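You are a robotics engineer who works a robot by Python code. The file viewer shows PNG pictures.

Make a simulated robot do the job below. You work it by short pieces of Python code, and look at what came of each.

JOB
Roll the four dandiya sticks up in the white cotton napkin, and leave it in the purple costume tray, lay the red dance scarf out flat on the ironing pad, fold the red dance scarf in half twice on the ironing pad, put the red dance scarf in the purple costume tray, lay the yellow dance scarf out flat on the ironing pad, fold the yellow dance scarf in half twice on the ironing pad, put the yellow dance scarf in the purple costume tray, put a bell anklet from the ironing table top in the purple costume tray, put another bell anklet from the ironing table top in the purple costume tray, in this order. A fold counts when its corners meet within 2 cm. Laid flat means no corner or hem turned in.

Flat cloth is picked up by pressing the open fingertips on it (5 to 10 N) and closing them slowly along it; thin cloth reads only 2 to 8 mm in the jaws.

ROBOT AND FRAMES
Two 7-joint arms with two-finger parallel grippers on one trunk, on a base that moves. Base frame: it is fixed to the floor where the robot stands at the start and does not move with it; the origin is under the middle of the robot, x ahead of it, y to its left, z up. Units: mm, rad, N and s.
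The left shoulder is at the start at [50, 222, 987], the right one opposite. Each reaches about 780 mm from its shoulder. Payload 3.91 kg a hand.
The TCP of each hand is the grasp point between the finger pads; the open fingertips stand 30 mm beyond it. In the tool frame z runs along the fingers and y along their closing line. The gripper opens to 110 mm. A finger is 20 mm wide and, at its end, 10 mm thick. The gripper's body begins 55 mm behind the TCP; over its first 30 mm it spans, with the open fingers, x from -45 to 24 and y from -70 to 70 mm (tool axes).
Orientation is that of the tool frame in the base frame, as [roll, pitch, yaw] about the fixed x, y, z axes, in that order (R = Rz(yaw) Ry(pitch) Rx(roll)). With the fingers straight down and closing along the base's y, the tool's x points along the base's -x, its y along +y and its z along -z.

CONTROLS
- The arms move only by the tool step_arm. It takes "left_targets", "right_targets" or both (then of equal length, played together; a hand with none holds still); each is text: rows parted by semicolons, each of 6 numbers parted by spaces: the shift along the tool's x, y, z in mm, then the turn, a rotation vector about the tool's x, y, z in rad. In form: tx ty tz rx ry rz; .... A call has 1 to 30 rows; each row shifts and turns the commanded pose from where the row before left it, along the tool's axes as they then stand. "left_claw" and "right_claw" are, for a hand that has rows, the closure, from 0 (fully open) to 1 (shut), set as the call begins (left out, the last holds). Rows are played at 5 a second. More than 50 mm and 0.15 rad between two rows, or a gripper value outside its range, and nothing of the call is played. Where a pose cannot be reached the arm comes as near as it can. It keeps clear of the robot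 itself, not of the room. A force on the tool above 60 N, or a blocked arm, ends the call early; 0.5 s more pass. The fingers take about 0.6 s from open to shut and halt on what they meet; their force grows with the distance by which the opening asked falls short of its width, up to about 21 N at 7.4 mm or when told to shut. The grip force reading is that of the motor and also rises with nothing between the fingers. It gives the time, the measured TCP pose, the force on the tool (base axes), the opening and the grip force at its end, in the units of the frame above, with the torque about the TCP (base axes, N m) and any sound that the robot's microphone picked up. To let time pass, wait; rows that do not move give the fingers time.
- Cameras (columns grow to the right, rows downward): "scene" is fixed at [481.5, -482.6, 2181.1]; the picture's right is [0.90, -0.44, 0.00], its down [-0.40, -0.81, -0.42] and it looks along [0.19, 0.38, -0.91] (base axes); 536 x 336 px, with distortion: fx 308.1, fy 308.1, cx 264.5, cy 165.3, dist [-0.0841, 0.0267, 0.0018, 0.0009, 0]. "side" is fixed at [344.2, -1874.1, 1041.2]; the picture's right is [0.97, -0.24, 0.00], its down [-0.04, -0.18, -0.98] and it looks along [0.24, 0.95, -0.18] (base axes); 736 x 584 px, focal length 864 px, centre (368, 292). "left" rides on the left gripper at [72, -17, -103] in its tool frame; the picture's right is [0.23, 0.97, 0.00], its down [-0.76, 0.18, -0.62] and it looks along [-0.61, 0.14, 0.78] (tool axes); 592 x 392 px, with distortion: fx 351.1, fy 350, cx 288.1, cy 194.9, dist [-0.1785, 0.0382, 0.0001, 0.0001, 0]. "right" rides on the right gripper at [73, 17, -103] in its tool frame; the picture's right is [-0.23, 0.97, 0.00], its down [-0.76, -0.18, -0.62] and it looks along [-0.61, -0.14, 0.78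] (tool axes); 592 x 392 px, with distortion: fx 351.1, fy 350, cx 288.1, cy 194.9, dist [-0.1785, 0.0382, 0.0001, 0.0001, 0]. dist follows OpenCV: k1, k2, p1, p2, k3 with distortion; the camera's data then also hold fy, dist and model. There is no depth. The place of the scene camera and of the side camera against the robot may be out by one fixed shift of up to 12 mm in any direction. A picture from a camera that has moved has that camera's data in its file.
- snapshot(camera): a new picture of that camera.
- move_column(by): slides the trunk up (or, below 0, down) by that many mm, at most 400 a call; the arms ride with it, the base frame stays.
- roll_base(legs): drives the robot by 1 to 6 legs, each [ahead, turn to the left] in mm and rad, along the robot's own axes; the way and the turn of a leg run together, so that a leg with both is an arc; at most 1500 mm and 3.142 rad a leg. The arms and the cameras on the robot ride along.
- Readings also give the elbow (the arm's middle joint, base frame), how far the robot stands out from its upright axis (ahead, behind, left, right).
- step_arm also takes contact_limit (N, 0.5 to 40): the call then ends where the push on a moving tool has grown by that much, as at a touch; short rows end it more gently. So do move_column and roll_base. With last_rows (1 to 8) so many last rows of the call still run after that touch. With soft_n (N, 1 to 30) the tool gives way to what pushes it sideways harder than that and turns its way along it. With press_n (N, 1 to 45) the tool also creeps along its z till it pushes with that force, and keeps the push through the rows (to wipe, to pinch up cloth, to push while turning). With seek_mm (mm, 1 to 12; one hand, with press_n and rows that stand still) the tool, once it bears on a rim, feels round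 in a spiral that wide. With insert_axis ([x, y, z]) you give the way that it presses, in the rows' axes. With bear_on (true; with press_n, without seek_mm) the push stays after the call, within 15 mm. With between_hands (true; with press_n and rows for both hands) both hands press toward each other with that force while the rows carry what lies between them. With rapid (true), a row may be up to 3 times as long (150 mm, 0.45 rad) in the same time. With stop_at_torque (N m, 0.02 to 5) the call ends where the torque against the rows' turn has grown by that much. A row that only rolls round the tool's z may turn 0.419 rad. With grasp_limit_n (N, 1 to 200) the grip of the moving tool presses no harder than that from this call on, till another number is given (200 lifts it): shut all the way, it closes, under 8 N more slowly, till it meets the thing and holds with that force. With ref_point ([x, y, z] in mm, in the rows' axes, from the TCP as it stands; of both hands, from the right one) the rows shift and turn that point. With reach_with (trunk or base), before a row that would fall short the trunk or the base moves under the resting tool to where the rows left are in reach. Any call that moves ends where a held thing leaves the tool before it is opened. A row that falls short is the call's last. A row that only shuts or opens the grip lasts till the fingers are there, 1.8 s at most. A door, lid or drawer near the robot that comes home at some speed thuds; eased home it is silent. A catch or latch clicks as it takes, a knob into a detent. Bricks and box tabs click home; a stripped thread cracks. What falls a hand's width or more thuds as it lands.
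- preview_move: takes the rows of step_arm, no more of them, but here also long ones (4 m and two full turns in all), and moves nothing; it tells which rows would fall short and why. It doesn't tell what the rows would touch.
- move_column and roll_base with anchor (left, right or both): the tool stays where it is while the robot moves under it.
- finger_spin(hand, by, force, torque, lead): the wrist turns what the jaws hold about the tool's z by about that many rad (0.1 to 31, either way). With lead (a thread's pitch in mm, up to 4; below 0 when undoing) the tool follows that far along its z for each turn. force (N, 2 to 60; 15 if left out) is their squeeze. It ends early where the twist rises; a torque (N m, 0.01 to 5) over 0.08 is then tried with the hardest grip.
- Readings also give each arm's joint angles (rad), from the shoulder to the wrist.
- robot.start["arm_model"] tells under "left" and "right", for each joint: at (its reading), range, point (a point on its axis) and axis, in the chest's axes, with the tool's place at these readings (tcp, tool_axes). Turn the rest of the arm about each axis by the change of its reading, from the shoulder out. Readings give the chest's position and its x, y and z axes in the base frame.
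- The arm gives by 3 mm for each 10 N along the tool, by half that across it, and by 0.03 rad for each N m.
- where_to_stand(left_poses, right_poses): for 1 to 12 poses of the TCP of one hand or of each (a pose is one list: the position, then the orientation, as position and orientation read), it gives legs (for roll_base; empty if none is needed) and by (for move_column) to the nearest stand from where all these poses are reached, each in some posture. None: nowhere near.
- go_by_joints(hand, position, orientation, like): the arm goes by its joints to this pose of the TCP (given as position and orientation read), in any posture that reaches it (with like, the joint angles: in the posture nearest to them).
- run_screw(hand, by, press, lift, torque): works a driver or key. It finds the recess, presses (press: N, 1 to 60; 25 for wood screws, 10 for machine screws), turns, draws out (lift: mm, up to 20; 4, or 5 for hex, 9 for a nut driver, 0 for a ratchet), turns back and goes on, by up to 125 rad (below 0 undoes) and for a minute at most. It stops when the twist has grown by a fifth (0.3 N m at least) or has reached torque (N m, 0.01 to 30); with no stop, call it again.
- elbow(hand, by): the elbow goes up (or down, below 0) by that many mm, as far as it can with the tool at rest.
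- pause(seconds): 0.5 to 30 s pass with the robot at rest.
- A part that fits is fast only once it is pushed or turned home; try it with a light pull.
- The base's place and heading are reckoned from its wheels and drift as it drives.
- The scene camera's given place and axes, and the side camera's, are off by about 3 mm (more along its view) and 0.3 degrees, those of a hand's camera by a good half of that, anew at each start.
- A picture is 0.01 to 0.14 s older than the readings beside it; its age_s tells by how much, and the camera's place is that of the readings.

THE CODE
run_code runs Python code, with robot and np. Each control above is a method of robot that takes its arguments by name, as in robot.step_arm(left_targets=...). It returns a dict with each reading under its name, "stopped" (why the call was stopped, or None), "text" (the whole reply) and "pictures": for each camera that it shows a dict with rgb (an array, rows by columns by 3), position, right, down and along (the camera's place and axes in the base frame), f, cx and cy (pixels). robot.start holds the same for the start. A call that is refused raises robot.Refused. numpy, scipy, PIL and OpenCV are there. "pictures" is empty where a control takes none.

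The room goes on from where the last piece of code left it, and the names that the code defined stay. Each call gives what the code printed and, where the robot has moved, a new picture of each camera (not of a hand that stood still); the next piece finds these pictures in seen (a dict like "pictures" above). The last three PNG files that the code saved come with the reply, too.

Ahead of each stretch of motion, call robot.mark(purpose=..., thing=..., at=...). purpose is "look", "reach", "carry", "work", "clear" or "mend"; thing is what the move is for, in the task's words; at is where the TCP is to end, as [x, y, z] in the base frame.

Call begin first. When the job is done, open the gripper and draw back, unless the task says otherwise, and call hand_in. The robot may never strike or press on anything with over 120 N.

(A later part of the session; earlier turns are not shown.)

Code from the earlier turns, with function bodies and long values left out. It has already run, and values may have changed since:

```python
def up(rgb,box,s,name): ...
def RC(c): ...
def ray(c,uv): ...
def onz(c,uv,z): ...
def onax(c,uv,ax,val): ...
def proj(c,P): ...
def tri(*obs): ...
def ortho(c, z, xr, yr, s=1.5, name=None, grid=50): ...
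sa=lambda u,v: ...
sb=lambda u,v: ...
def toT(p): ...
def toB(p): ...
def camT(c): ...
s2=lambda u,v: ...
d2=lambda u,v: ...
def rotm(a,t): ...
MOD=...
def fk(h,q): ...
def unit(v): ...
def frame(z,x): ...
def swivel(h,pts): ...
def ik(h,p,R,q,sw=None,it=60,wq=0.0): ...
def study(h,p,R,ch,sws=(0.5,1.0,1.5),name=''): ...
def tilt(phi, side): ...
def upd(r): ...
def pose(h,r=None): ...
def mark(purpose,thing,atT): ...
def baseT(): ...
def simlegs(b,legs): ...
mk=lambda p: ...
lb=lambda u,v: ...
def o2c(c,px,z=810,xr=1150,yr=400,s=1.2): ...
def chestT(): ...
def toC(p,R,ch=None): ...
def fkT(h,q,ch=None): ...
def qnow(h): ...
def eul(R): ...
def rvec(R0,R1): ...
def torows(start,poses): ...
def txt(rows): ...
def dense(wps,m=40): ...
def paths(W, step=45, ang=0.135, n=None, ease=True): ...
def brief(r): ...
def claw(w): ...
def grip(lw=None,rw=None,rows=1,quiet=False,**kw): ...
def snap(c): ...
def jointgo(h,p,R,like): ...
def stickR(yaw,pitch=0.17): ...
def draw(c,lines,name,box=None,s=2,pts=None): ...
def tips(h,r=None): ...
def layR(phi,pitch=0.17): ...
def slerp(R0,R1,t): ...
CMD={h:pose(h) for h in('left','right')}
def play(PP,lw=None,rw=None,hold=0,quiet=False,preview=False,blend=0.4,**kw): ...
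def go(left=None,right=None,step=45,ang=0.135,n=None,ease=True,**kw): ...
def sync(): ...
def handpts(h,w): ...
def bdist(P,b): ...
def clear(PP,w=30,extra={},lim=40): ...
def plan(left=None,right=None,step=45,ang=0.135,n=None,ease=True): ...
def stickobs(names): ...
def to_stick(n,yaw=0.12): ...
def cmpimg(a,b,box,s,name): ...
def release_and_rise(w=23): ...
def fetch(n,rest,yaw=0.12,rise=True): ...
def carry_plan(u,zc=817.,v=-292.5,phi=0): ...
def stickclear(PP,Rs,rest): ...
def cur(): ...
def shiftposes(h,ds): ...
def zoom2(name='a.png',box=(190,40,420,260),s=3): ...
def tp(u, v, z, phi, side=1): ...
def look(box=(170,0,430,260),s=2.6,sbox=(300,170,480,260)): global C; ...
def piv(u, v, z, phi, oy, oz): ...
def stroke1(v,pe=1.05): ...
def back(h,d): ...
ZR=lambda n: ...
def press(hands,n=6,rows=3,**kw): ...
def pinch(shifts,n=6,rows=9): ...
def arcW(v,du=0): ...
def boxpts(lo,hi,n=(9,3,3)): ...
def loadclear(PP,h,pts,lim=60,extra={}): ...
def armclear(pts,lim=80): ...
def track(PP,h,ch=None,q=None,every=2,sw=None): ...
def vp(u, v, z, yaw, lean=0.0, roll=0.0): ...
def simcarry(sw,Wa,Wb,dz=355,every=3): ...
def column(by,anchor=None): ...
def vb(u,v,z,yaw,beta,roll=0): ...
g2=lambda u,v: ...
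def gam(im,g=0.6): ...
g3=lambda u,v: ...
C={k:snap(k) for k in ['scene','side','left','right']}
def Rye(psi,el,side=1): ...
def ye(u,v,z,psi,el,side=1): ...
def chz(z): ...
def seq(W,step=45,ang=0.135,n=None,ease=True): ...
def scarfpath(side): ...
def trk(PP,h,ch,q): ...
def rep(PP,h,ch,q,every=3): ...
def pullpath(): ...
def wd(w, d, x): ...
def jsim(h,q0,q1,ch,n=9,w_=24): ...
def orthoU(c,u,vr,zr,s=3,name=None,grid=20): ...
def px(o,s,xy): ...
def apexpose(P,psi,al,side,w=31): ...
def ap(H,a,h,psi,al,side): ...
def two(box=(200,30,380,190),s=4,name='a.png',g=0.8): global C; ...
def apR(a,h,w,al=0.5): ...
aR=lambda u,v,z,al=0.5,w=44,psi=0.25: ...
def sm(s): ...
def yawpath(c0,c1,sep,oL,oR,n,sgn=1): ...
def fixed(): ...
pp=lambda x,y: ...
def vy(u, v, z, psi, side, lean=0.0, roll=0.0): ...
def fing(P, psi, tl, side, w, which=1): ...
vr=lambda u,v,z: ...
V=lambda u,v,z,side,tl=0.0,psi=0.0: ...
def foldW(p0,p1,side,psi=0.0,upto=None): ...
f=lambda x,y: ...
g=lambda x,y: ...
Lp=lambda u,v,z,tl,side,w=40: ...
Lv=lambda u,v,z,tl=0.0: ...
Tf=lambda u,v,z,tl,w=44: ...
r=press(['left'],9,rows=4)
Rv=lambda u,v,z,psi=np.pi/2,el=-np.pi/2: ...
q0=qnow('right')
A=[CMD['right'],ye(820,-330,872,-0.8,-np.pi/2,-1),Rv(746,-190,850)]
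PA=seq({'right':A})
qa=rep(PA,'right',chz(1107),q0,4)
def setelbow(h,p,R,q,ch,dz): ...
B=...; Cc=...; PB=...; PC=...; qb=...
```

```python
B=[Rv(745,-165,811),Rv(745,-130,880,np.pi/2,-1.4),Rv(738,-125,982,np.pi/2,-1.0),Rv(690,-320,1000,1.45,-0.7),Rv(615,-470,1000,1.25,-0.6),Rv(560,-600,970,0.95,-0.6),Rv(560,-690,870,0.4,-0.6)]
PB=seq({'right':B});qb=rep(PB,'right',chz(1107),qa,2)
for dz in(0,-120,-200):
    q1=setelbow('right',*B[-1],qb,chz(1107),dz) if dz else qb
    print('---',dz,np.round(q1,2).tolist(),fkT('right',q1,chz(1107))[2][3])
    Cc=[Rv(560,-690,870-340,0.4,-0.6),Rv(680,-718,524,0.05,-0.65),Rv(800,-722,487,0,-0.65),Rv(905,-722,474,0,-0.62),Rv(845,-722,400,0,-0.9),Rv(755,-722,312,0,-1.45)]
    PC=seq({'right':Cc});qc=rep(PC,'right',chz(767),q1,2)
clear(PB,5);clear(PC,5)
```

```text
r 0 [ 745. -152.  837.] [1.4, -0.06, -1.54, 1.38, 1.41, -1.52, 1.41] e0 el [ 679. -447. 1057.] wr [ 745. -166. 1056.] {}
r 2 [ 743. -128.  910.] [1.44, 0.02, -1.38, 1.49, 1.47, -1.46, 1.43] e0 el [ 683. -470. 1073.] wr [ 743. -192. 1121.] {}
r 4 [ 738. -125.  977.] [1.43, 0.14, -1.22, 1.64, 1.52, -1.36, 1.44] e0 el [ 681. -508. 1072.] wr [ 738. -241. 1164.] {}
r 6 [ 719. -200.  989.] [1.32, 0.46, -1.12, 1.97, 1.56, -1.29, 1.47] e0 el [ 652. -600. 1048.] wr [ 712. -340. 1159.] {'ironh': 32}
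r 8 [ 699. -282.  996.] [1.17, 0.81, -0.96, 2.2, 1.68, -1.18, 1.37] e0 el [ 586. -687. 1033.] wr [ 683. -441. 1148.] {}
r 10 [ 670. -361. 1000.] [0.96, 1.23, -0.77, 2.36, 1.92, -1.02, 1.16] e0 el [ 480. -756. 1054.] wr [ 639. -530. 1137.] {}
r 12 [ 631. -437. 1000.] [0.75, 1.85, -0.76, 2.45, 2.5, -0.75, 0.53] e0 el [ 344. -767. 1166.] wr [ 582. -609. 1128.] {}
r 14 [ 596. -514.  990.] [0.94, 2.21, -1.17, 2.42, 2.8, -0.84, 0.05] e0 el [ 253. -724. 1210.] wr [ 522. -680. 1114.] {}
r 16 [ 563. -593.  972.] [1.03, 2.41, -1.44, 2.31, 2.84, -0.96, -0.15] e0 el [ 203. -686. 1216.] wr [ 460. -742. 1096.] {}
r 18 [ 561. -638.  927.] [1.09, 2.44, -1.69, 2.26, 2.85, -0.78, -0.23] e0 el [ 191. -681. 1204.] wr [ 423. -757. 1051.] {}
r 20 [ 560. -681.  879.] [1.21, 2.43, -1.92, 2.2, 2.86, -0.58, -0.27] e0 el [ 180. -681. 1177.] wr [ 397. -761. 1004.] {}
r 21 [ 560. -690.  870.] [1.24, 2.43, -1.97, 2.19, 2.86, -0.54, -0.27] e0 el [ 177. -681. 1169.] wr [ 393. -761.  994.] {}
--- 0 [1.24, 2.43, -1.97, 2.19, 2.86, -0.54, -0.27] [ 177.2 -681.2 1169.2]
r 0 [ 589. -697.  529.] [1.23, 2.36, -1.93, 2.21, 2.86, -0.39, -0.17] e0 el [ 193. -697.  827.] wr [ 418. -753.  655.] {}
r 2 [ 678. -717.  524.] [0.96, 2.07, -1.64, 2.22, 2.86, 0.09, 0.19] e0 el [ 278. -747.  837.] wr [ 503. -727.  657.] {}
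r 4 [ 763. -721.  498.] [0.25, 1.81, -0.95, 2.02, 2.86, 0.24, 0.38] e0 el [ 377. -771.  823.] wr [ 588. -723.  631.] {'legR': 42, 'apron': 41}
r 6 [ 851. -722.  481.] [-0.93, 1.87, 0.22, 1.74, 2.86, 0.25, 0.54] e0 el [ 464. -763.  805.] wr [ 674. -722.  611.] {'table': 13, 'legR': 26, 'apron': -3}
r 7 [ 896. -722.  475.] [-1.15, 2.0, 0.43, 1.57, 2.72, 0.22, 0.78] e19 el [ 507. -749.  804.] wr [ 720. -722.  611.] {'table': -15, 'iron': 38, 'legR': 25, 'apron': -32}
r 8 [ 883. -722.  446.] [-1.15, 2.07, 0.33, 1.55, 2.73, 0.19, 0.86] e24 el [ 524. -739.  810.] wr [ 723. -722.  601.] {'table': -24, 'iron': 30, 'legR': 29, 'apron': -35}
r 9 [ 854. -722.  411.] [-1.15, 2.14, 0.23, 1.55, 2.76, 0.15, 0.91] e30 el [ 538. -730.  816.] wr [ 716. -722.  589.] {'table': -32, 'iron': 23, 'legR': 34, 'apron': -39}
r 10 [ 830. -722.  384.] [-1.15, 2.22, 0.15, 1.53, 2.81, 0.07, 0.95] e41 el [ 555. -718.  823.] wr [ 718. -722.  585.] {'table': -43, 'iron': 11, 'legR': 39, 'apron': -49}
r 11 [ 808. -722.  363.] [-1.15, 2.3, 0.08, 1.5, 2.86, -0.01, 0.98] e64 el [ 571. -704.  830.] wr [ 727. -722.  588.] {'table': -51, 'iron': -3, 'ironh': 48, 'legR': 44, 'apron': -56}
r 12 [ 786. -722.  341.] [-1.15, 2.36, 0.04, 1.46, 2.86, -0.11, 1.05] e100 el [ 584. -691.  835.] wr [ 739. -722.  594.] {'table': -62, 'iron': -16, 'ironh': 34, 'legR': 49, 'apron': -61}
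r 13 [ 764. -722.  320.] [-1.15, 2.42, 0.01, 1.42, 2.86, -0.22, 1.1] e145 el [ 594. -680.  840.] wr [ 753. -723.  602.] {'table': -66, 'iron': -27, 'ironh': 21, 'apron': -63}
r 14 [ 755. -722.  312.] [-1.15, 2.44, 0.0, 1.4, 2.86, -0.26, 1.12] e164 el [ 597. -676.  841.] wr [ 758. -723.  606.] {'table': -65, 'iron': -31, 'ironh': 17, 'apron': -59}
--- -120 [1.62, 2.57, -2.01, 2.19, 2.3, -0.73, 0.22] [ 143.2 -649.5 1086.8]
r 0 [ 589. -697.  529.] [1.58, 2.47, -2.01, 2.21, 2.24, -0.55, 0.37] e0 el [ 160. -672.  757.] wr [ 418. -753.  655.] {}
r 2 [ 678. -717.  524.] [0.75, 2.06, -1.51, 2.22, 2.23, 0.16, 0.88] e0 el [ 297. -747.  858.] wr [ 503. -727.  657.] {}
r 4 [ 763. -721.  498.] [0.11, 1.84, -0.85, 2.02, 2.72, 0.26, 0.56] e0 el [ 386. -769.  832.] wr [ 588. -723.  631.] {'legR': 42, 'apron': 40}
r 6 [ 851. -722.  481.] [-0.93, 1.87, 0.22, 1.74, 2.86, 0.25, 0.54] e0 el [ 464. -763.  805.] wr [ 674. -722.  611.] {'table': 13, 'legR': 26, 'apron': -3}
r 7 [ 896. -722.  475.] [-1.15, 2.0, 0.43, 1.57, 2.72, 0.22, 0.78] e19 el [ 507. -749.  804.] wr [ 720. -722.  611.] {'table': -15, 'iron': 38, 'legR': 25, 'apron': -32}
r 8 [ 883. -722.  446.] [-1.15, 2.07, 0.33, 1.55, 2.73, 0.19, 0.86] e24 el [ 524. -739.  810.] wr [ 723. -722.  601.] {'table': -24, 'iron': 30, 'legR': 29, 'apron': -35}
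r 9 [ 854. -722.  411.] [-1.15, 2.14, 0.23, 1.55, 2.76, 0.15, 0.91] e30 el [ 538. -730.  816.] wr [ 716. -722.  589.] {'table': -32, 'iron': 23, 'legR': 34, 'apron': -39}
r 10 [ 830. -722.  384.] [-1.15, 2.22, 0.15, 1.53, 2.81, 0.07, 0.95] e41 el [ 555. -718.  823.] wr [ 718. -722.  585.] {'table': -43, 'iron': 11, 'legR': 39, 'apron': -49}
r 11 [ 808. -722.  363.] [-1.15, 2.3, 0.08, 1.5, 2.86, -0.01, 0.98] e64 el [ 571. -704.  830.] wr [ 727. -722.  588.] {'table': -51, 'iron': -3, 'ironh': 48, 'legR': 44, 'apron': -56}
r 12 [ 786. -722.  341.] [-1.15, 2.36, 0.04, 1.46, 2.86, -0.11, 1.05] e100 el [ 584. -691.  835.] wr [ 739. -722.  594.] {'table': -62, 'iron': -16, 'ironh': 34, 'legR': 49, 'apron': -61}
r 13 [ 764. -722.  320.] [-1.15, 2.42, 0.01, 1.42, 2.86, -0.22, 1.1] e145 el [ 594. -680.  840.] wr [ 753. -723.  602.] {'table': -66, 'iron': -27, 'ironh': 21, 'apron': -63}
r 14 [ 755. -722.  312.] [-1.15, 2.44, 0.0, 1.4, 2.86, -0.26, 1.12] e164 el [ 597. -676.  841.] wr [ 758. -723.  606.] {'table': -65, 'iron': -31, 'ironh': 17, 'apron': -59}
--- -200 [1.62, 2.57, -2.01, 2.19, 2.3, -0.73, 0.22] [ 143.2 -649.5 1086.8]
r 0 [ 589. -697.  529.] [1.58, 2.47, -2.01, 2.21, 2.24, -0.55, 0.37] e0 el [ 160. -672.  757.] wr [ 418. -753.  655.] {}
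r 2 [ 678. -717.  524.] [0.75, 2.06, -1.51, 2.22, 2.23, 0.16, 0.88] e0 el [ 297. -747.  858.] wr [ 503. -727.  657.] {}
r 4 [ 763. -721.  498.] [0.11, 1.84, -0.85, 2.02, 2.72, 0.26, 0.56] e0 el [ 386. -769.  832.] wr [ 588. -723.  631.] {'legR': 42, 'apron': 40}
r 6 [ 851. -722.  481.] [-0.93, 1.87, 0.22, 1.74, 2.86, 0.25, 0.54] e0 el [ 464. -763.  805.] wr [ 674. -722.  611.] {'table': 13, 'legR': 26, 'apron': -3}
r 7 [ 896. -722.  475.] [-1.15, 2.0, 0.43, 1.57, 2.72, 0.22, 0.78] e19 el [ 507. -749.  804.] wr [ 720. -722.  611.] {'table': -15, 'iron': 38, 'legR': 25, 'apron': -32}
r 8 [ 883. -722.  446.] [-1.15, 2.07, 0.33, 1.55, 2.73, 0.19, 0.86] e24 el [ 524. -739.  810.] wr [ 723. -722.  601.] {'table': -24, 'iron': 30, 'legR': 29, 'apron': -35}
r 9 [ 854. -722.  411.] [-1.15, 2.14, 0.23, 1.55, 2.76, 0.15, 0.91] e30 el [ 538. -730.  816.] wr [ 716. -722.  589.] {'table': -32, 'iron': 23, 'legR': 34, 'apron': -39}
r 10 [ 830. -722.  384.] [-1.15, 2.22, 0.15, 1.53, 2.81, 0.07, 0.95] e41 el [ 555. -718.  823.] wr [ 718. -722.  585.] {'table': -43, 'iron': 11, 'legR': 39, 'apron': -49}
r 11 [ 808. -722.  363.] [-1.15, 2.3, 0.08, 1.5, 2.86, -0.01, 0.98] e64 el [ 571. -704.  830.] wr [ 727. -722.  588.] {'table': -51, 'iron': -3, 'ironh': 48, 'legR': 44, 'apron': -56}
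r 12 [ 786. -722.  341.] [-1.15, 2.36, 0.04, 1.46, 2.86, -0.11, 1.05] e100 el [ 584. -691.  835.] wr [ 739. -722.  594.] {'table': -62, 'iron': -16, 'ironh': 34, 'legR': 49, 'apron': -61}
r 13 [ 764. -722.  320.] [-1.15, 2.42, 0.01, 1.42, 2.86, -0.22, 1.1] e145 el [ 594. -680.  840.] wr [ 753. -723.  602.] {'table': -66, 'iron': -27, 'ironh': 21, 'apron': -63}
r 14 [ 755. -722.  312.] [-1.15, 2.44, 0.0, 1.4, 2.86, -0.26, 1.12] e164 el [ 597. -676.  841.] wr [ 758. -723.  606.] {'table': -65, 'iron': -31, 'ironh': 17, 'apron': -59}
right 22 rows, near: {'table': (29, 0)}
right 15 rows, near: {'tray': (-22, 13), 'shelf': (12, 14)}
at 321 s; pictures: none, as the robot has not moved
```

```python
B0=[Rv(745,-165,811),Rv(745,-135,880,np.pi/2,-1.4),Rv(738,-150,985,np.pi/2,-1.0)]
qb0=trk(seq({'right':B0}),'right',chz(1107),qa)[-1][0]
for dz in(-130,-190):
    q1=setelbow('right',*B0[-1],qb0,chz(1107),dz);print('---',dz,np.round(q1,2).tolist(),fkT('right',q1,chz(1107))[2][3])
    B=[B0[-1],Rv(690,-320,998,1.3,-0.85),Rv(622,-480,998,0.9,-0.85),Rv(568,-600,950,0.5,-0.85),Rv(555,-690,840,0.2,-0.85),Rv(560,-710,745,0.05,-0.85)]
    PB=seq({'right':B});qb=rep(PB,'right',chz(1107),q1,2)
    Cc=[Rv(560,-710,745-217,0.05,-0.85),Rv(680,-718,524,0.0,-0.8),Rv(800,-722,487,0,-0.72),Rv(905,-722,474,0,-0.7),Rv(845,-722,400,0,-0.95),Rv(755,-722,312,0,-1.45)]
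    PC=seq({'right':Cc});qc=rep(PC,'right',chz(890),qb,2)
clear(PB,5);clear(PC,5)
```

```text
--- -130 [0.92, -0.2, -0.56, 1.71, 0.93, -2.01, 1.21] [ 628.3 -412.8  945.1]
r 0 [ 731. -176.  987.] [0.9, -0.11, -0.56, 1.83, 1.0, -2.01, 1.28] e0 el [ 628. -440.  936.] wr [ 725. -299. 1169.] {}
r 2 [ 708. -256.  993.] [0.81, 0.13, -0.44, 2.14, 1.17, -2.01, 1.45] e0 el [ 612. -513.  915.] wr [ 684. -390. 1166.] {'iron': 11}
r 4 [ 683. -336.  998.] [0.69, 0.35, -0.21, 2.37, 1.35, -2.01, 1.55] e0 el [ 577. -580.  902.] wr [ 639. -474. 1163.] {'table': 43, 'iron': 17}
r 6 [ 650. -414.  998.] [0.51, 0.57, 0.12, 2.51, 1.54, -2.01, 1.65] e16 el [ 522. -643.  899.] wr [ 587. -545. 1163.] {}
r 7 [ 633. -454.  998.] [0.37, 0.65, 0.37, 2.51, 1.65, -2.01, 1.64] e40 el [ 483. -667.  898.] wr [ 568. -587. 1162.] {}
r 8 [ 616. -493.  993.] [0.17, 0.69, 0.65, 2.51, 1.72, -2.01, 1.59] e53 el [ 435. -679.  892.] wr [ 540. -626. 1156.] {}
r 9 [ 600. -530.  978.] [-0.06, 0.65, 0.93, 2.51, 1.72, -2.01, 1.48] e62 el [ 380. -670.  879.] wr [ 507. -658. 1138.] {}
r 10 [ 583. -567.  963.] [-0.23, 0.56, 1.15, 2.51, 1.7, -2.01, 1.36] e55 el [ 334. -650.  869.] wr [ 471. -679. 1121.] {}
r 11 [ 568. -604.  946.] [-0.34, 0.45, 1.29, 2.51, 1.64, -2.01, 1.23] e34 el [ 302. -624.  861.] wr [ 441. -690. 1105.] {}
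r 12 [ 564. -631.  912.] [-0.37, 0.31, 1.29, 2.51, 1.48, -1.98, 1.05] e7 el [ 288. -586.  847.] wr [ 430. -690. 1076.] {}
r 14 [ 556. -686.  845.] [-0.4, 0.13, 1.28, 2.36, 1.22, -1.83, 0.8] e0 el [ 275. -533.  836.] wr [ 414. -717. 1010.] {}
r 16 [ 559. -706.  762.] [-0.39, -0.04, 1.19, 2.2, 1.01, -1.6, 0.61] e0 el [ 281. -481.  828.] wr [ 414. -717.  927.] {}
r 17 [ 560. -710.  745.] [-0.38, -0.07, 1.17, 2.16, 0.97, -1.55, 0.58] e0 el [ 284. -474.  827.] wr [ 415. -717.  910.] {}
r 0 [ 588. -712.  527.] [-0.32, -0.05, 1.12, 2.14, 0.91, -1.53, 0.62] e0 el [ 301. -480.  604.] wr [ 441. -717.  691.] {}
r 2 [ 675. -718.  524.] [-0.13, 0.01, 0.95, 2.02, 0.72, -1.45, 0.73] e0 el [ 358. -497.  594.] wr [ 522. -718.  682.] {}
r 4 [ 758. -721.  500.] [0.04, 0.04, 0.83, 1.77, 0.62, -1.28, 0.7] e0 el [ 411. -506.  594.] wr [ 596. -720.  650.] {'legR': 42, 'apron': 24}
r 6 [ 842. -722.  482.] [0.24, 0.09, 0.75, 1.47, 0.54, -1.11, 0.68] e0 el [ 469. -520.  607.] wr [ 675. -722.  626.] {'legR': 38, 'apron': 40}
r 8 [ 890. -722.  455.] [0.39, 0.14, 0.69, 1.19, 0.46, -1.0, 0.68] e0 el [ 511. -536.  625.] wr [ 731. -722.  607.] {'apron': 49}
r 10 [ 834. -722.  389.] [0.34, 0.16, 0.67, 1.12, 0.31, -1.07, 0.76] e0 el [ 497. -541.  620.] wr [ 717. -722.  575.] {'legR': 49}
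r 12 [ 788. -722.  343.] [0.35, 0.2, 0.62, 0.99, 0.15, -1.16, 0.85] e0 el [ 500. -552.  624.] wr [ 722. -722.  553.] {}
r 14 [ 755. -722.  312.] [0.4, 0.24, 0.57, 0.82, 0.05, -1.18, 0.91] e0 el [ 510. -562.  632.] wr [ 728. -722.  530.] {}
--- -190 [0.92, -0.2, -0.56, 1.71, 0.93, -2.01, 1.21] [ 628.3 -412.8  945.1]
r 0 [ 731. -176.  987.] [0.9, -0.11, -0.56, 1.83, 1.0, -2.01, 1.28] e0 el [ 628. -440.  936.] wr [ 725. -299. 1169.] {}
r 2 [ 708. -256.  993.] [0.81, 0.13, -0.44, 2.14, 1.17, -2.01, 1.45] e0 el [ 612. -513.  915.] wr [ 684. -390. 1166.] {'iron': 11}
r 4 [ 683. -336.  998.] [0.69, 0.35, -0.21, 2.37, 1.35, -2.01, 1.55] e0 el [ 577. -580.  902.] wr [ 639. -474. 1163.] {'table': 43, 'iron': 17}
r 6 [ 650. -414.  998.] [0.51, 0.57, 0.12, 2.51, 1.54, -2.01, 1.65] e16 el [ 522. -643.  899.] wr [ 587. -545. 1163.] {}
r 7 [ 633. -454.  998.] [0.37, 0.65, 0.37, 2.51, 1.65, -2.01, 1.64] e40 el [ 483. -667.  898.] wr [ 568. -587. 1162.] {}
r 8 [ 616. -493.  993.] [0.17, 0.69, 0.65, 2.51, 1.72, -2.01, 1.59] e53 el [ 435. -679.  892.] wr [ 540. -626. 1156.] {}
r 9 [ 600. -530.  978.] [-0.06, 0.65, 0.93, 2.51, 1.72, -2.01, 1.48] e62 el [ 380. -670.  879.] wr [ 507. -658. 1138.] {}
r 10 [ 583. -567.  963.] [-0.23, 0.56, 1.15, 2.51, 1.7, -2.01, 1.36] e55 el [ 334. -650.  869.] wr [ 471. -679. 1121.] {}
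r 11 [ 568. -604.  946.] [-0.34, 0.45, 1.29, 2.51, 1.64, -2.01, 1.23] e34 el [ 302. -624.  861.] wr [ 441. -690. 1105.] {}
r 12 [ 564. -631.  912.] [-0.37, 0.31, 1.29, 2.51, 1.48, -1.98, 1.05] e7 el [ 288. -586.  847.] wr [ 430. -690. 1076.] {}
r 14 [ 556. -686.  845.] [-0.4, 0.13, 1.28, 2.36, 1.22, -1.83, 0.8] e0 el [ 275. -533.  836.] wr [ 414. -717. 1010.] {}
r 16 [ 559. -706.  762.] [-0.39, -0.04, 1.19, 2.2, 1.01, -1.6, 0.61] e0 el [ 281. -481.  828.] wr [ 414. -717.  927.] {}
r 17 [ 560. -710.  745.] [-0.38, -0.07, 1.17, 2.16, 0.97, -1.55, 0.58] e0 el [ 284. -474.  827.] wr [ 415. -717.  910.] {}
r 0 [ 588. -712.  527.] [-0.32, -0.05, 1.12, 2.14, 0.91, -1.53, 0.62] e0 el [ 301. -480.  604.] wr [ 441. -717.  691.] {}
r 2 [ 675. -718.  524.] [-0.13, 0.01, 0.95, 2.02, 0.72, -1.45, 0.73] e0 el [ 358. -497.  594.] wr [ 522. -718.  682.] {}
r 4 [ 758. -721.  500.] [0.04, 0.04, 0.83, 1.77, 0.62, -1.28, 0.7] e0 el [ 411. -506.  594.] wr [ 596. -720.  650.] {'legR': 42, 'apron': 24}
r 6 [ 842. -722.  482.] [0.24, 0.09, 0.75, 1.47, 0.54, -1.11, 0.68] e0 el [ 469. -520.  607.] wr [ 675. -722.  626.] {'legR': 38, 'apron': 40}
r 8 [ 890. -722.  455.] [0.39, 0.14, 0.69, 1.19, 0.46, -1.0, 0.68] e0 el [ 511. -536.  625.] wr [ 731. -722.  607.] {'apron': 49}
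r 10 [ 834. -722.  389.] [0.34, 0.16, 0.67, 1.12, 0.31, -1.07, 0.76] e0 el [ 497. -541.  620.] wr [ 717. -722.  575.] {'legR': 49}
r 12 [ 788. -722.  343.] [0.35, 0.2, 0.62, 0.99, 0.15, -1.16, 0.85] e0 el [ 500. -552.  624.] wr [ 722. -722.  553.] {}
r 14 [ 755. -722.  312.] [0.4, 0.24, 0.57, 0.82, 0.05, -1.18, 0.91] e0 el [ 510. -562.  632.] wr [ 728. -722.  530.] {}
right 18 rows, near: {'table': (38, 16)}
right 15 rows, near: {'apron': (26, 5), 'tray': (-22, 13), 'shelf': (12, 14)}
at 321 s; pictures: none, as the robot has not moved
```

```python
B0=[Rv(745,-165,811),Rv(745,-135,880,np.pi/2,-1.35),Rv(738,-150,985,np.pi/2,-0.85)]
qb0=trk(seq({'right':B0}),'right',chz(1107),qa)[-1][0]
for dz in(-55,-85):
    q1=setelbow('right',*B0[-1],qb0,chz(1107),dz);print('---',dz,np.round(q1,2).tolist(),fkT('right',q1,chz(1107))[2][3])
    B=[B0[-1],Rv(692,-320,996,1.4,-0.7),Rv(625,-480,994,1.1,-0.68),Rv(565,-605,945,0.7,-0.72),Rv(555,-690,840,0.3,-0.8),Rv(560,-712,745,0.08,-0.85)]
    PB=seq({'right':B});qb=rep(PB,'right',chz(1107),q1,2)
    Cc=[Rv(560,-712,745-217,0.08,-0.85),Rv(680,-718,524,0.0,-0.78),Rv(800,-722,487,0,-0.68),Rv(905,-722,474,0,-0.68),Rv(845,-722,400,0,-0.95),Rv(755,-722,312,0,-1.45)]
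    PC=seq({'right':Cc});qc=rep(PC,'right',chz(890),qb,2)
clear(PB,5);clear(PC,5)
```

```text
--- -55 [1.13, 0.18, -0.91, 1.79, 1.36, -1.48, 1.36] [ 657.7 -522.5  991.2]
r 0 [ 731. -176.  987.] [1.09, 0.27, -0.87, 1.89, 1.38, -1.48, 1.38] e0 el [ 648. -548.  983.] wr [ 727. -325. 1148.] {'iron': 29, 'ironh': 30}
r 2 [ 709. -257.  992.] [0.94, 0.54, -0.7, 2.15, 1.47, -1.45, 1.41] e0 el [ 603. -626.  965.] wr [ 691. -416. 1143.] {'iron': 25, 'ironh': 40}
r 4 [ 685. -338.  996.] [0.71, 0.85, -0.43, 2.33, 1.64, -1.36, 1.35] e0 el [ 527. -700.  966.] wr [ 650. -503. 1137.] {}
r 6 [ 652. -416.  995.] [0.08, 1.23, 0.19, 2.47, 1.87, -1.17, 1.22] e0 el [ 407. -760. 1014.] wr [ 593. -576. 1134.] {}
r 8 [ 618. -494.  989.] [-0.37, 0.89, 0.87, 2.5, 1.91, -1.52, 1.13] e0 el [ 330. -717.  938.] wr [ 534. -642. 1128.] {}
r 10 [ 583. -568.  959.] [-0.52, 0.58, 1.19, 2.48, 1.86, -1.72, 1.0] e0 el [ 269. -654.  897.] wr [ 469. -690. 1103.] {}
r 12 [ 562. -632.  912.] [-0.59, 0.37, 1.29, 2.4, 1.68, -1.75, 0.84] e0 el [ 237. -600.  879.] wr [ 427. -720. 1061.] {}
r 14 [ 556. -686.  845.] [-0.6, 0.21, 1.23, 2.29, 1.41, -1.64, 0.74] e0 el [ 228. -556.  866.] wr [ 410. -734. 1003.] {}
r 16 [ 559. -708.  762.] [-0.56, 0.06, 1.09, 2.17, 1.13, -1.45, 0.67] e0 el [ 237. -510.  851.] wr [ 414. -726.  926.] {}
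r 17 [ 560. -712.  745.] [-0.54, 0.03, 1.07, 2.14, 1.08, -1.41, 0.66] e0 el [ 241. -502.  848.] wr [ 415. -723.  910.] {}
r 0 [ 588. -713.  527.] [-0.48, 0.06, 1.02, 2.12, 1.01, -1.39, 0.71] e0 el [ 259. -509.  622.] wr [ 441. -722.  690.] {}
r 2 [ 676. -718.  524.] [-0.27, 0.11, 0.85, 2.02, 0.82, -1.31, 0.84] e0 el [ 320. -524.  603.] wr [ 520. -718.  679.] {}
r 4 [ 759. -721.  500.] [-0.07, 0.14, 0.73, 1.77, 0.73, -1.15, 0.8] e0 el [ 379. -532.  597.] wr [ 593. -720.  644.] {'legR': 43, 'apron': 31}
r 6 [ 843. -722.  482.] [0.15, 0.18, 0.62, 1.46, 0.65, -1.01, 0.77] e0 el [ 445. -544.  605.] wr [ 672. -722.  620.] {'legR': 38, 'apron': 45}
r 8 [ 889. -722.  454.] [0.33, 0.22, 0.55, 1.19, 0.56, -0.94, 0.77] e0 el [ 493. -556.  622.] wr [ 728. -722.  604.] {}
r 10 [ 834. -722.  389.] [0.29, 0.24, 0.52, 1.12, 0.41, -1.03, 0.86] e0 el [ 482. -561.  620.] wr [ 717. -722.  575.] {'legR': 49}
r 12 [ 788. -722.  343.] [0.31, 0.27, 0.47, 0.99, 0.27, -1.14, 0.95] e0 el [ 488. -570.  625.] wr [ 722. -722.  553.] {}
r 14 [ 755. -722.  312.] [0.36, 0.3, 0.42, 0.82, 0.19, -1.17, 0.99] e0 el [ 501. -577.  633.] wr [ 728. -722.  530.] {}
--- -85 [1.01, 0.08, -0.76, 1.79, 1.24, -1.63, 1.31] [ 646.3 -493.6  961.5]
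r 0 [ 731. -176.  987.] [0.97, 0.15, -0.72, 1.89, 1.26, -1.64, 1.34] e0 el [ 638. -516.  951.] wr [ 727. -325. 1148.] {'iron': 17}
r 2 [ 709. -257.  992.] [0.81, 0.38, -0.53, 2.15, 1.37, -1.65, 1.38] e0 el [ 599. -585.  927.] wr [ 691. -416. 1143.] {'iron': 3}
r 4 [ 685. -338.  996.] [0.6, 0.62, -0.24, 2.33, 1.54, -1.62, 1.36] e0 el [ 538. -650.  916.] wr [ 650. -503. 1137.] {}
r 6 [ 652. -416.  995.] [0.25, 0.81, 0.22, 2.47, 1.71, -1.6, 1.31] e0 el [ 450. -698.  915.] wr [ 593. -576. 1134.] {}
r 8 [ 618. -494.  989.] [-0.12, 0.73, 0.77, 2.5, 1.84, -1.75, 1.2] e0 el [ 371. -686.  894.] wr [ 534. -642. 1128.] {}
r 10 [ 583. -568.  959.] [-0.31, 0.51, 1.16, 2.48, 1.82, -1.92, 1.05] e0 el [ 313. -637.  865.] wr [ 469. -690. 1103.] {}
r 12 [ 562. -632.  912.] [-0.39, 0.31, 1.31, 2.4, 1.62, -1.96, 0.86] e0 el [ 284. -586.  849.] wr [ 427. -720. 1061.] {}
r 14 [ 556. -686.  845.] [-0.41, 0.15, 1.29, 2.29, 1.32, -1.83, 0.69] e0 el [ 273. -540.  838.] wr [ 410. -734. 1003.] {}
r 16 [ 559. -708.  762.] [-0.39, -0.02, 1.19, 2.17, 1.04, -1.62, 0.58] e0 el [ 280. -489.  829.] wr [ 414. -726.  926.] {}
r 17 [ 560. -712.  745.] [-0.38, -0.04, 1.18, 2.14, 0.99, -1.57, 0.56] e0 el [ 283. -481.  827.] wr [ 415. -723.  910.] {}
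r 0 [ 588. -713.  527.] [-0.32, -0.03, 1.12, 2.12, 0.93, -1.54, 0.6] e0 el [ 300. -485.  604.] wr [ 441. -722.  690.] {}
r 2 [ 676. -718.  524.] [-0.13, 0.0, 0.96, 2.02, 0.73, -1.43, 0.71] e0 el [ 358. -495.  594.] wr [ 520. -718.  679.] {}
r 4 [ 759. -721.  500.] [0.04, 0.03, 0.85, 1.77, 0.65, -1.25, 0.67] e0 el [ 410. -502.  594.] wr [ 593. -720.  644.] {'legR': 43, 'apron': 31}
r 6 [ 843. -722.  482.] [0.24, 0.08, 0.76, 1.46, 0.57, -1.08, 0.64] e0 el [ 469. -517.  606.] wr [ 672. -722.  620.] {'legR': 38, 'apron': 45}
r 8 [ 889. -722.  454.] [0.39, 0.13, 0.7, 1.19, 0.47, -0.99, 0.66] e0 el [ 510. -534.  624.] wr [ 728. -722.  604.] {}
r 10 [ 834. -722.  389.] [0.34, 0.16, 0.68, 1.12, 0.3, -1.07, 0.75] e0 el [ 498. -540.  620.] wr [ 717. -722.  575.] {'legR': 49}
r 12 [ 788. -722.  343.] [0.36, 0.2, 0.63, 0.99, 0.14, -1.16, 0.85] e0 el [ 501. -550.  624.] wr [ 722. -722.  553.] {}
r 14 [ 755. -722.  312.] [0.4, 0.24, 0.58, 0.82, 0.04, -1.18, 0.91] e0 el [ 511. -562.  632.] wr [ 728. -722.  530.] {}
right 18 rows, near: {'table': (37, 16)}
right 15 rows, near: {'apron': (34, 5), 'tray': (-22, 13), 'shelf': (12, 14)}
at 321 s; pictures: none, as the robot has not moved
```

```python
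PP=plan(left=[Lv(790,-62,835),ye(792,-15,880,1.0,-1.25,1),ye(810,45,935,0.1,-0.75,1)],
        right=[ye(880,-470,882,-0.1,-np.pi/2,-1),ye(815,-320,872,-0.85,-np.pi/2,-1),Rv(746,-188,850,np.pi/2,-np.pi/2+0.05)])
clear(PP,55);rep(PP,'left',chz(1107),qnow('left'),4);rep(PP,'right',chz(1107),qnow('right'),4)
r=play(PP,preview=True)
```

```text
left 15 rows, near: {'table': (24, 0)}
right 15 rows, near: {}
hands apart 118.0
l 0 [790. -62. 832.] [1.59, 0.82, -1.78, 1.79, 1.54, -1.38, 1.0] e0 el [ 620.  164. 1108.] wr [ 790.  -62. 1052.] {}
l 4 [791. -29. 866.] [1.71, 0.83, -1.84, 1.9, 1.42, -1.52, 0.7] e0 el [ 616.  167. 1132.] wr [ 768.  -72. 1080.] {}
l 8 [798.   5. 896.] [1.81, 0.96, -1.9, 2.11, 1.16, -1.5, 0.38] e0 el [ 584.  195. 1144.] wr [ 719.  -55. 1092.] {}
l 12 [808.  35. 925.] [1.87, 1.26, -1.98, 2.32, 0.82, -1.27, -0.06] e0 el [ 509.  242. 1131.] wr [ 664.    3. 1088.] {}
l 14 [810.  45. 935.] [1.89, 1.39, -2.0, 2.36, 0.73, -1.13, -0.26] e0 el [ 473.  254. 1121.] wr [ 650.   29. 1085.] {}
r 0 [ 881. -474.  882.] [1.52, 0.59, -1.51, 1.27, 1.52, -1.59, -0.83] e0 el [ 641. -634. 1096.] wr [ 881. -474. 1102.] {}
r 4 [ 835. -366.  875.] [1.5, 0.45, -1.51, 1.46, 1.51, -1.59, 0.04] e0 el [ 660. -596. 1090.] wr [ 835. -366. 1095.] {}
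r 8 [ 794. -281.  865.] [1.48, 0.28, -1.52, 1.52, 1.49, -1.58, 0.7] e0 el [ 675. -547. 1080.] wr [ 795. -284. 1085.] {}
r 12 [ 759. -212.  854.] [1.44, 0.11, -1.52, 1.51, 1.45, -1.56, 1.24] e0 el [ 681. -499. 1069.] wr [ 759. -221. 1074.] {}
r 14 [ 746. -188.  850.] [1.42, 0.05, -1.52, 1.5, 1.43, -1.55, 1.42] e0 el [ 682. -481. 1065.] wr [ 746. -199. 1070.] {}
15 rows: every row is in reach
at 321 s; pictures: scene, side
```

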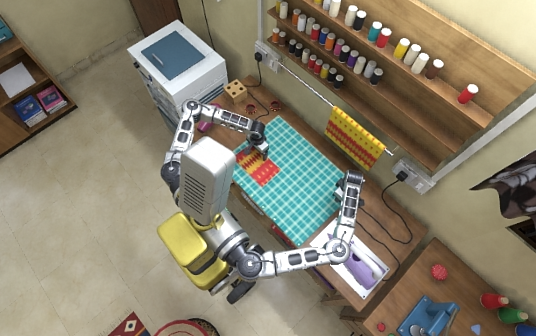

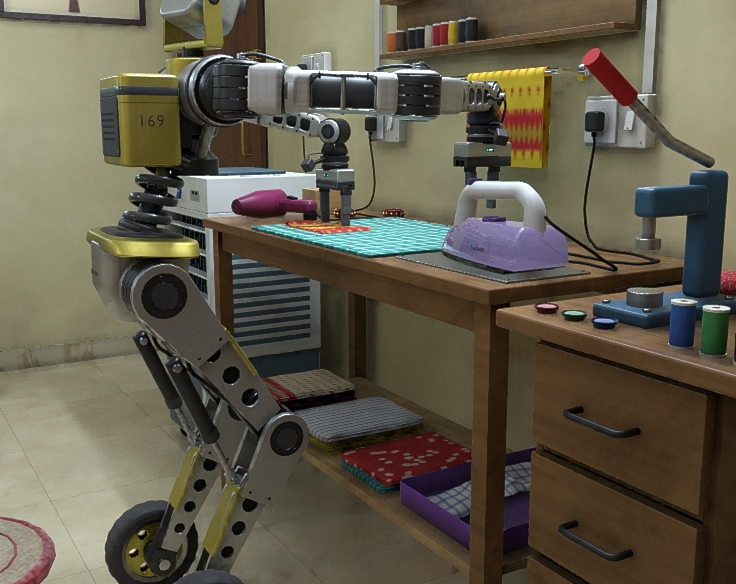

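```python
PP=plan(left=[Lv(790,-62,835),ye(805,-10,880,1.0,-1.3,1),ye(850,45,930,0.05,-0.85,1)],
        right=[ye(880,-470,882,-0.1,-np.pi/2,-1),ye(815,-320,872,-0.85,-np.pi/2,-1),Rv(746,-188,850,np.pi/2,-np.pi/2+0.05)])
mark('reach','red dance scarf',(746,-188,880))
r=play(PP,rw=55)
two((60,0,520,300),1.8)
sd,sc=fixed();up(sd['rgb'],(275,200,385,245),13,'b.png')
ortho(C['right'],814,(660,840),(-260,20),4,'c.png',20)
```

```text
t=324.2 stop=None
 l p[830.3  45.1 951.1] z[0.66, 0.03, -0.75] x[-0.05, 1.0, 0.0] F[-0.2 -2.2 -0.7] w91.6 g0.0 q[1.81, 1.28, -1.88, 2.14, 0.95, -1.08, -0.46] el[ 505.   243.6 1122. ]
 r p[ 745.1 -189.8  878.6] z[-0.0, 0.05, -1.0] x[-1.0, 0.0, 0.0] F[-0.9 -0.   0.9] w55.0 g0.0 q[1.42, 0.05, -1.51, 1.5, 1.43, -1.56, 1.42] el[ 681.6 -480.4 1060. ]
 chest z 1104 left joints allow a turn about the tool's z of: [2.618, -3.491] | right joints allow a turn about the tool's z of: [1.571, -4.363]
at 324 s; pictures: scene, right, left, side, a.png, b.png, c.png
```

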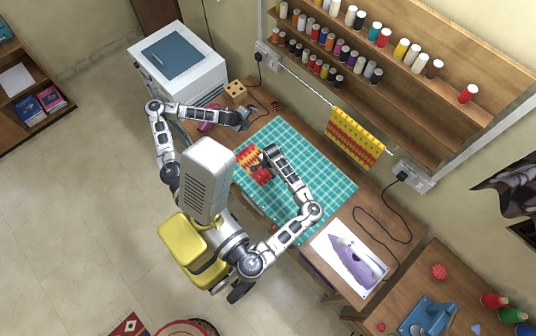

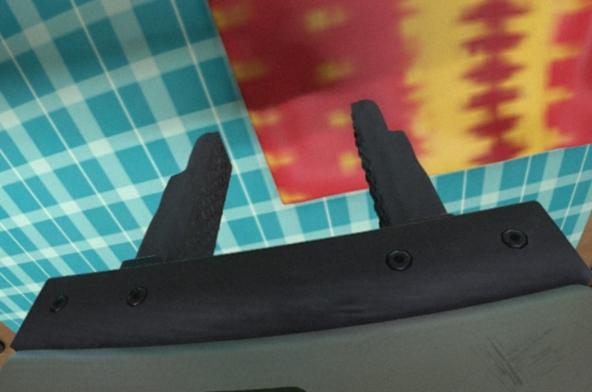

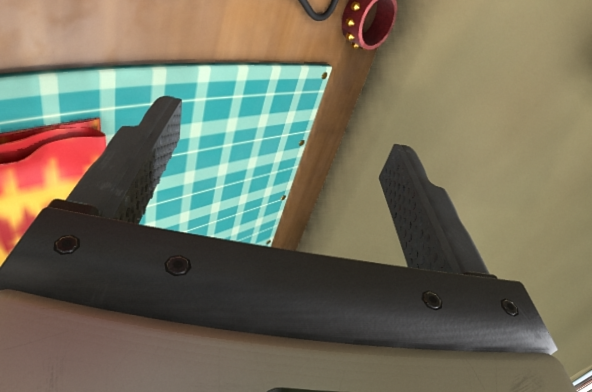

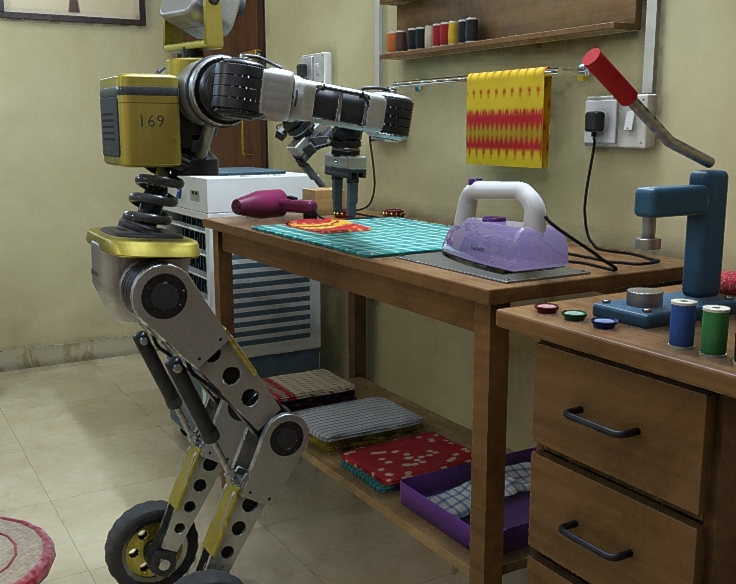

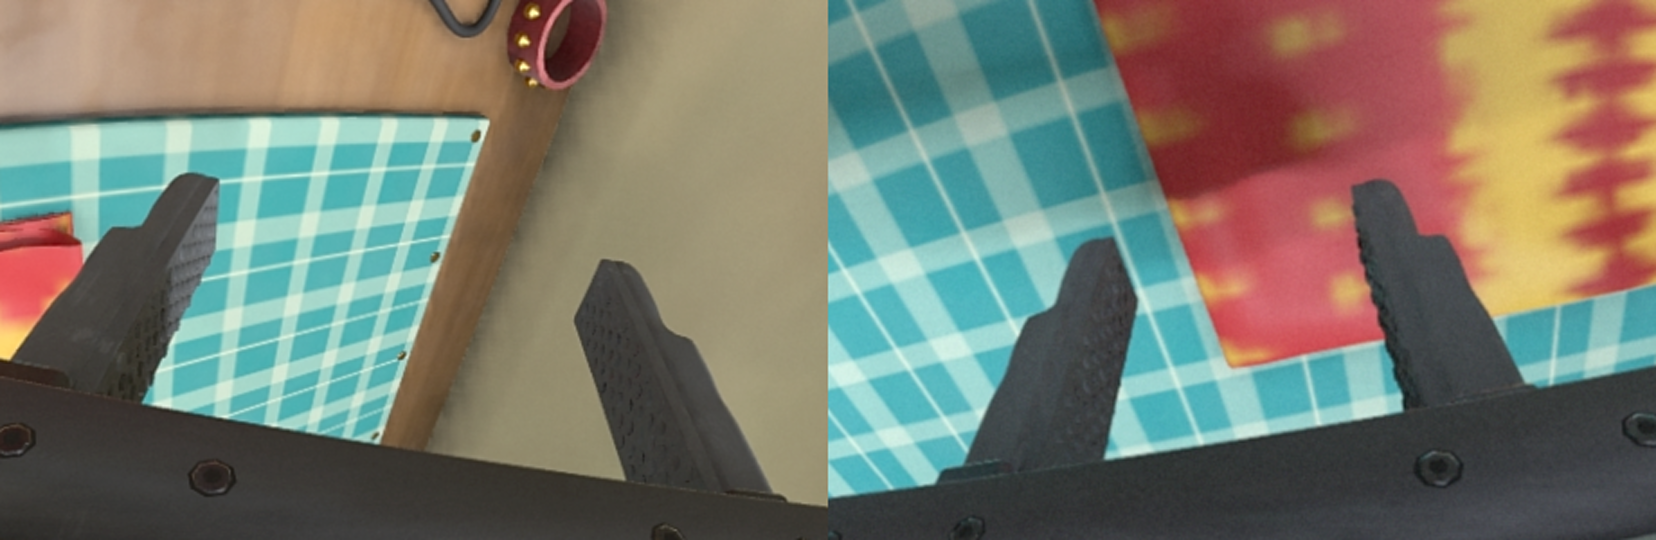

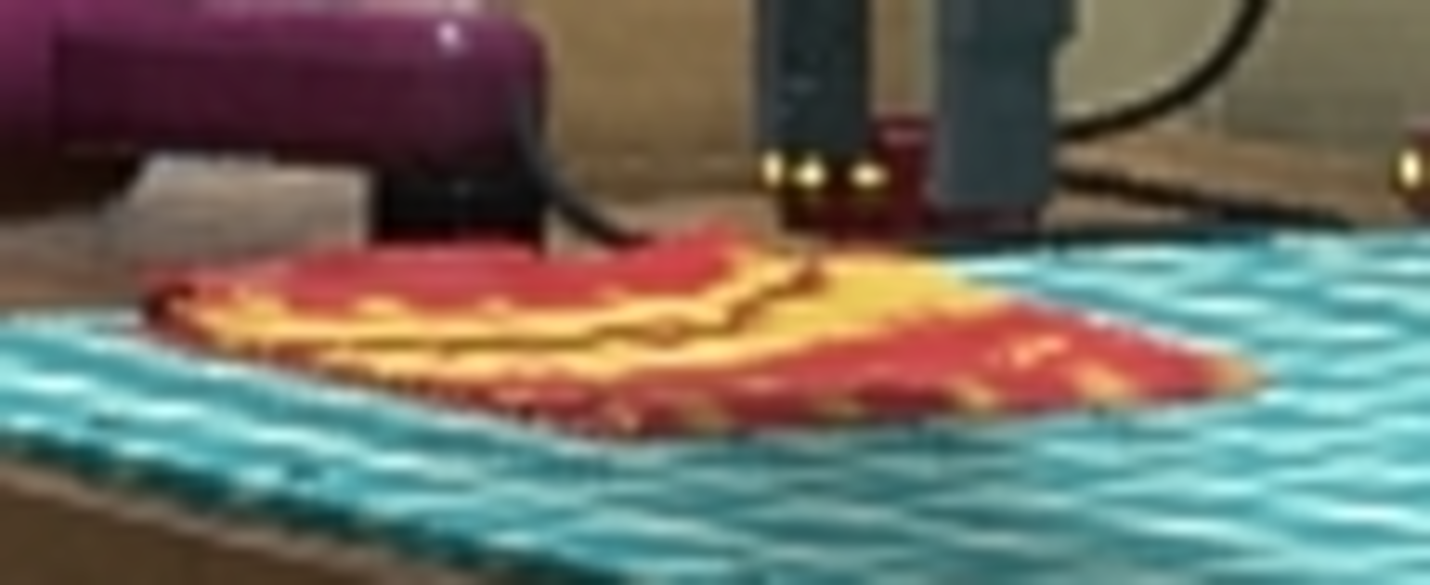

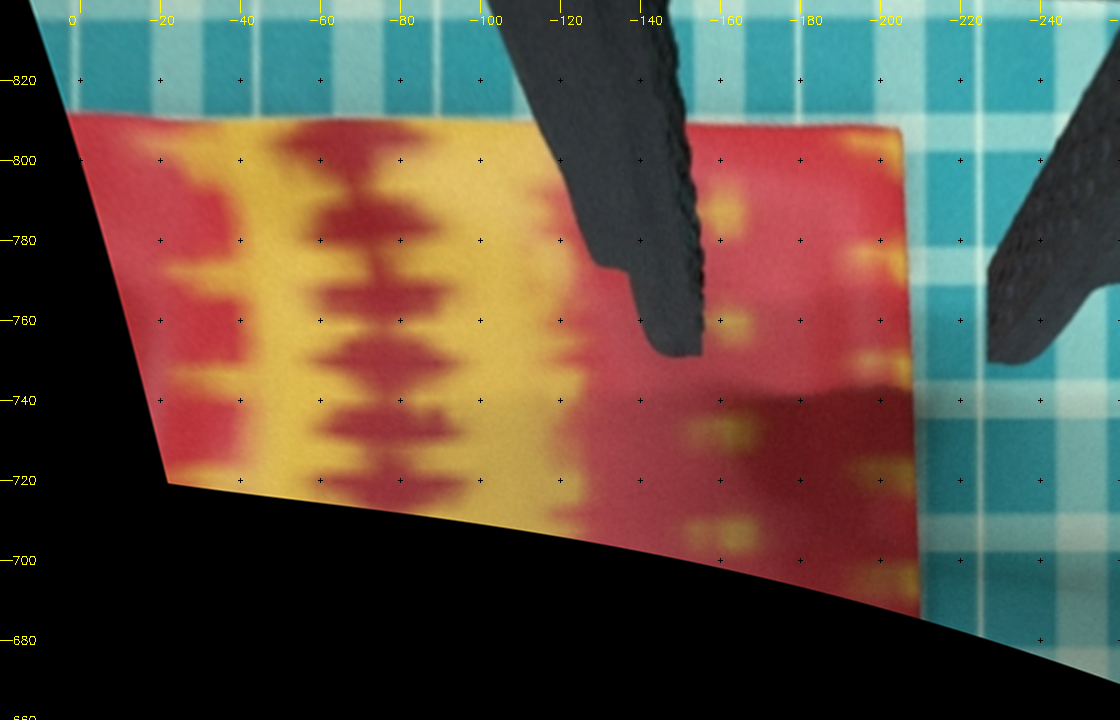

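```python
up(C['left']['rgb'],(0,90,160,210),7,'a.png')
ortho(sc,814,(640,860),(-260,60),4,'b.png',20)
ortho(C['left'],814,(720,860),(-80,30),6,'c.png',20)
```

```text
at 324 s; pictures: a.png, b.png, c.png
```

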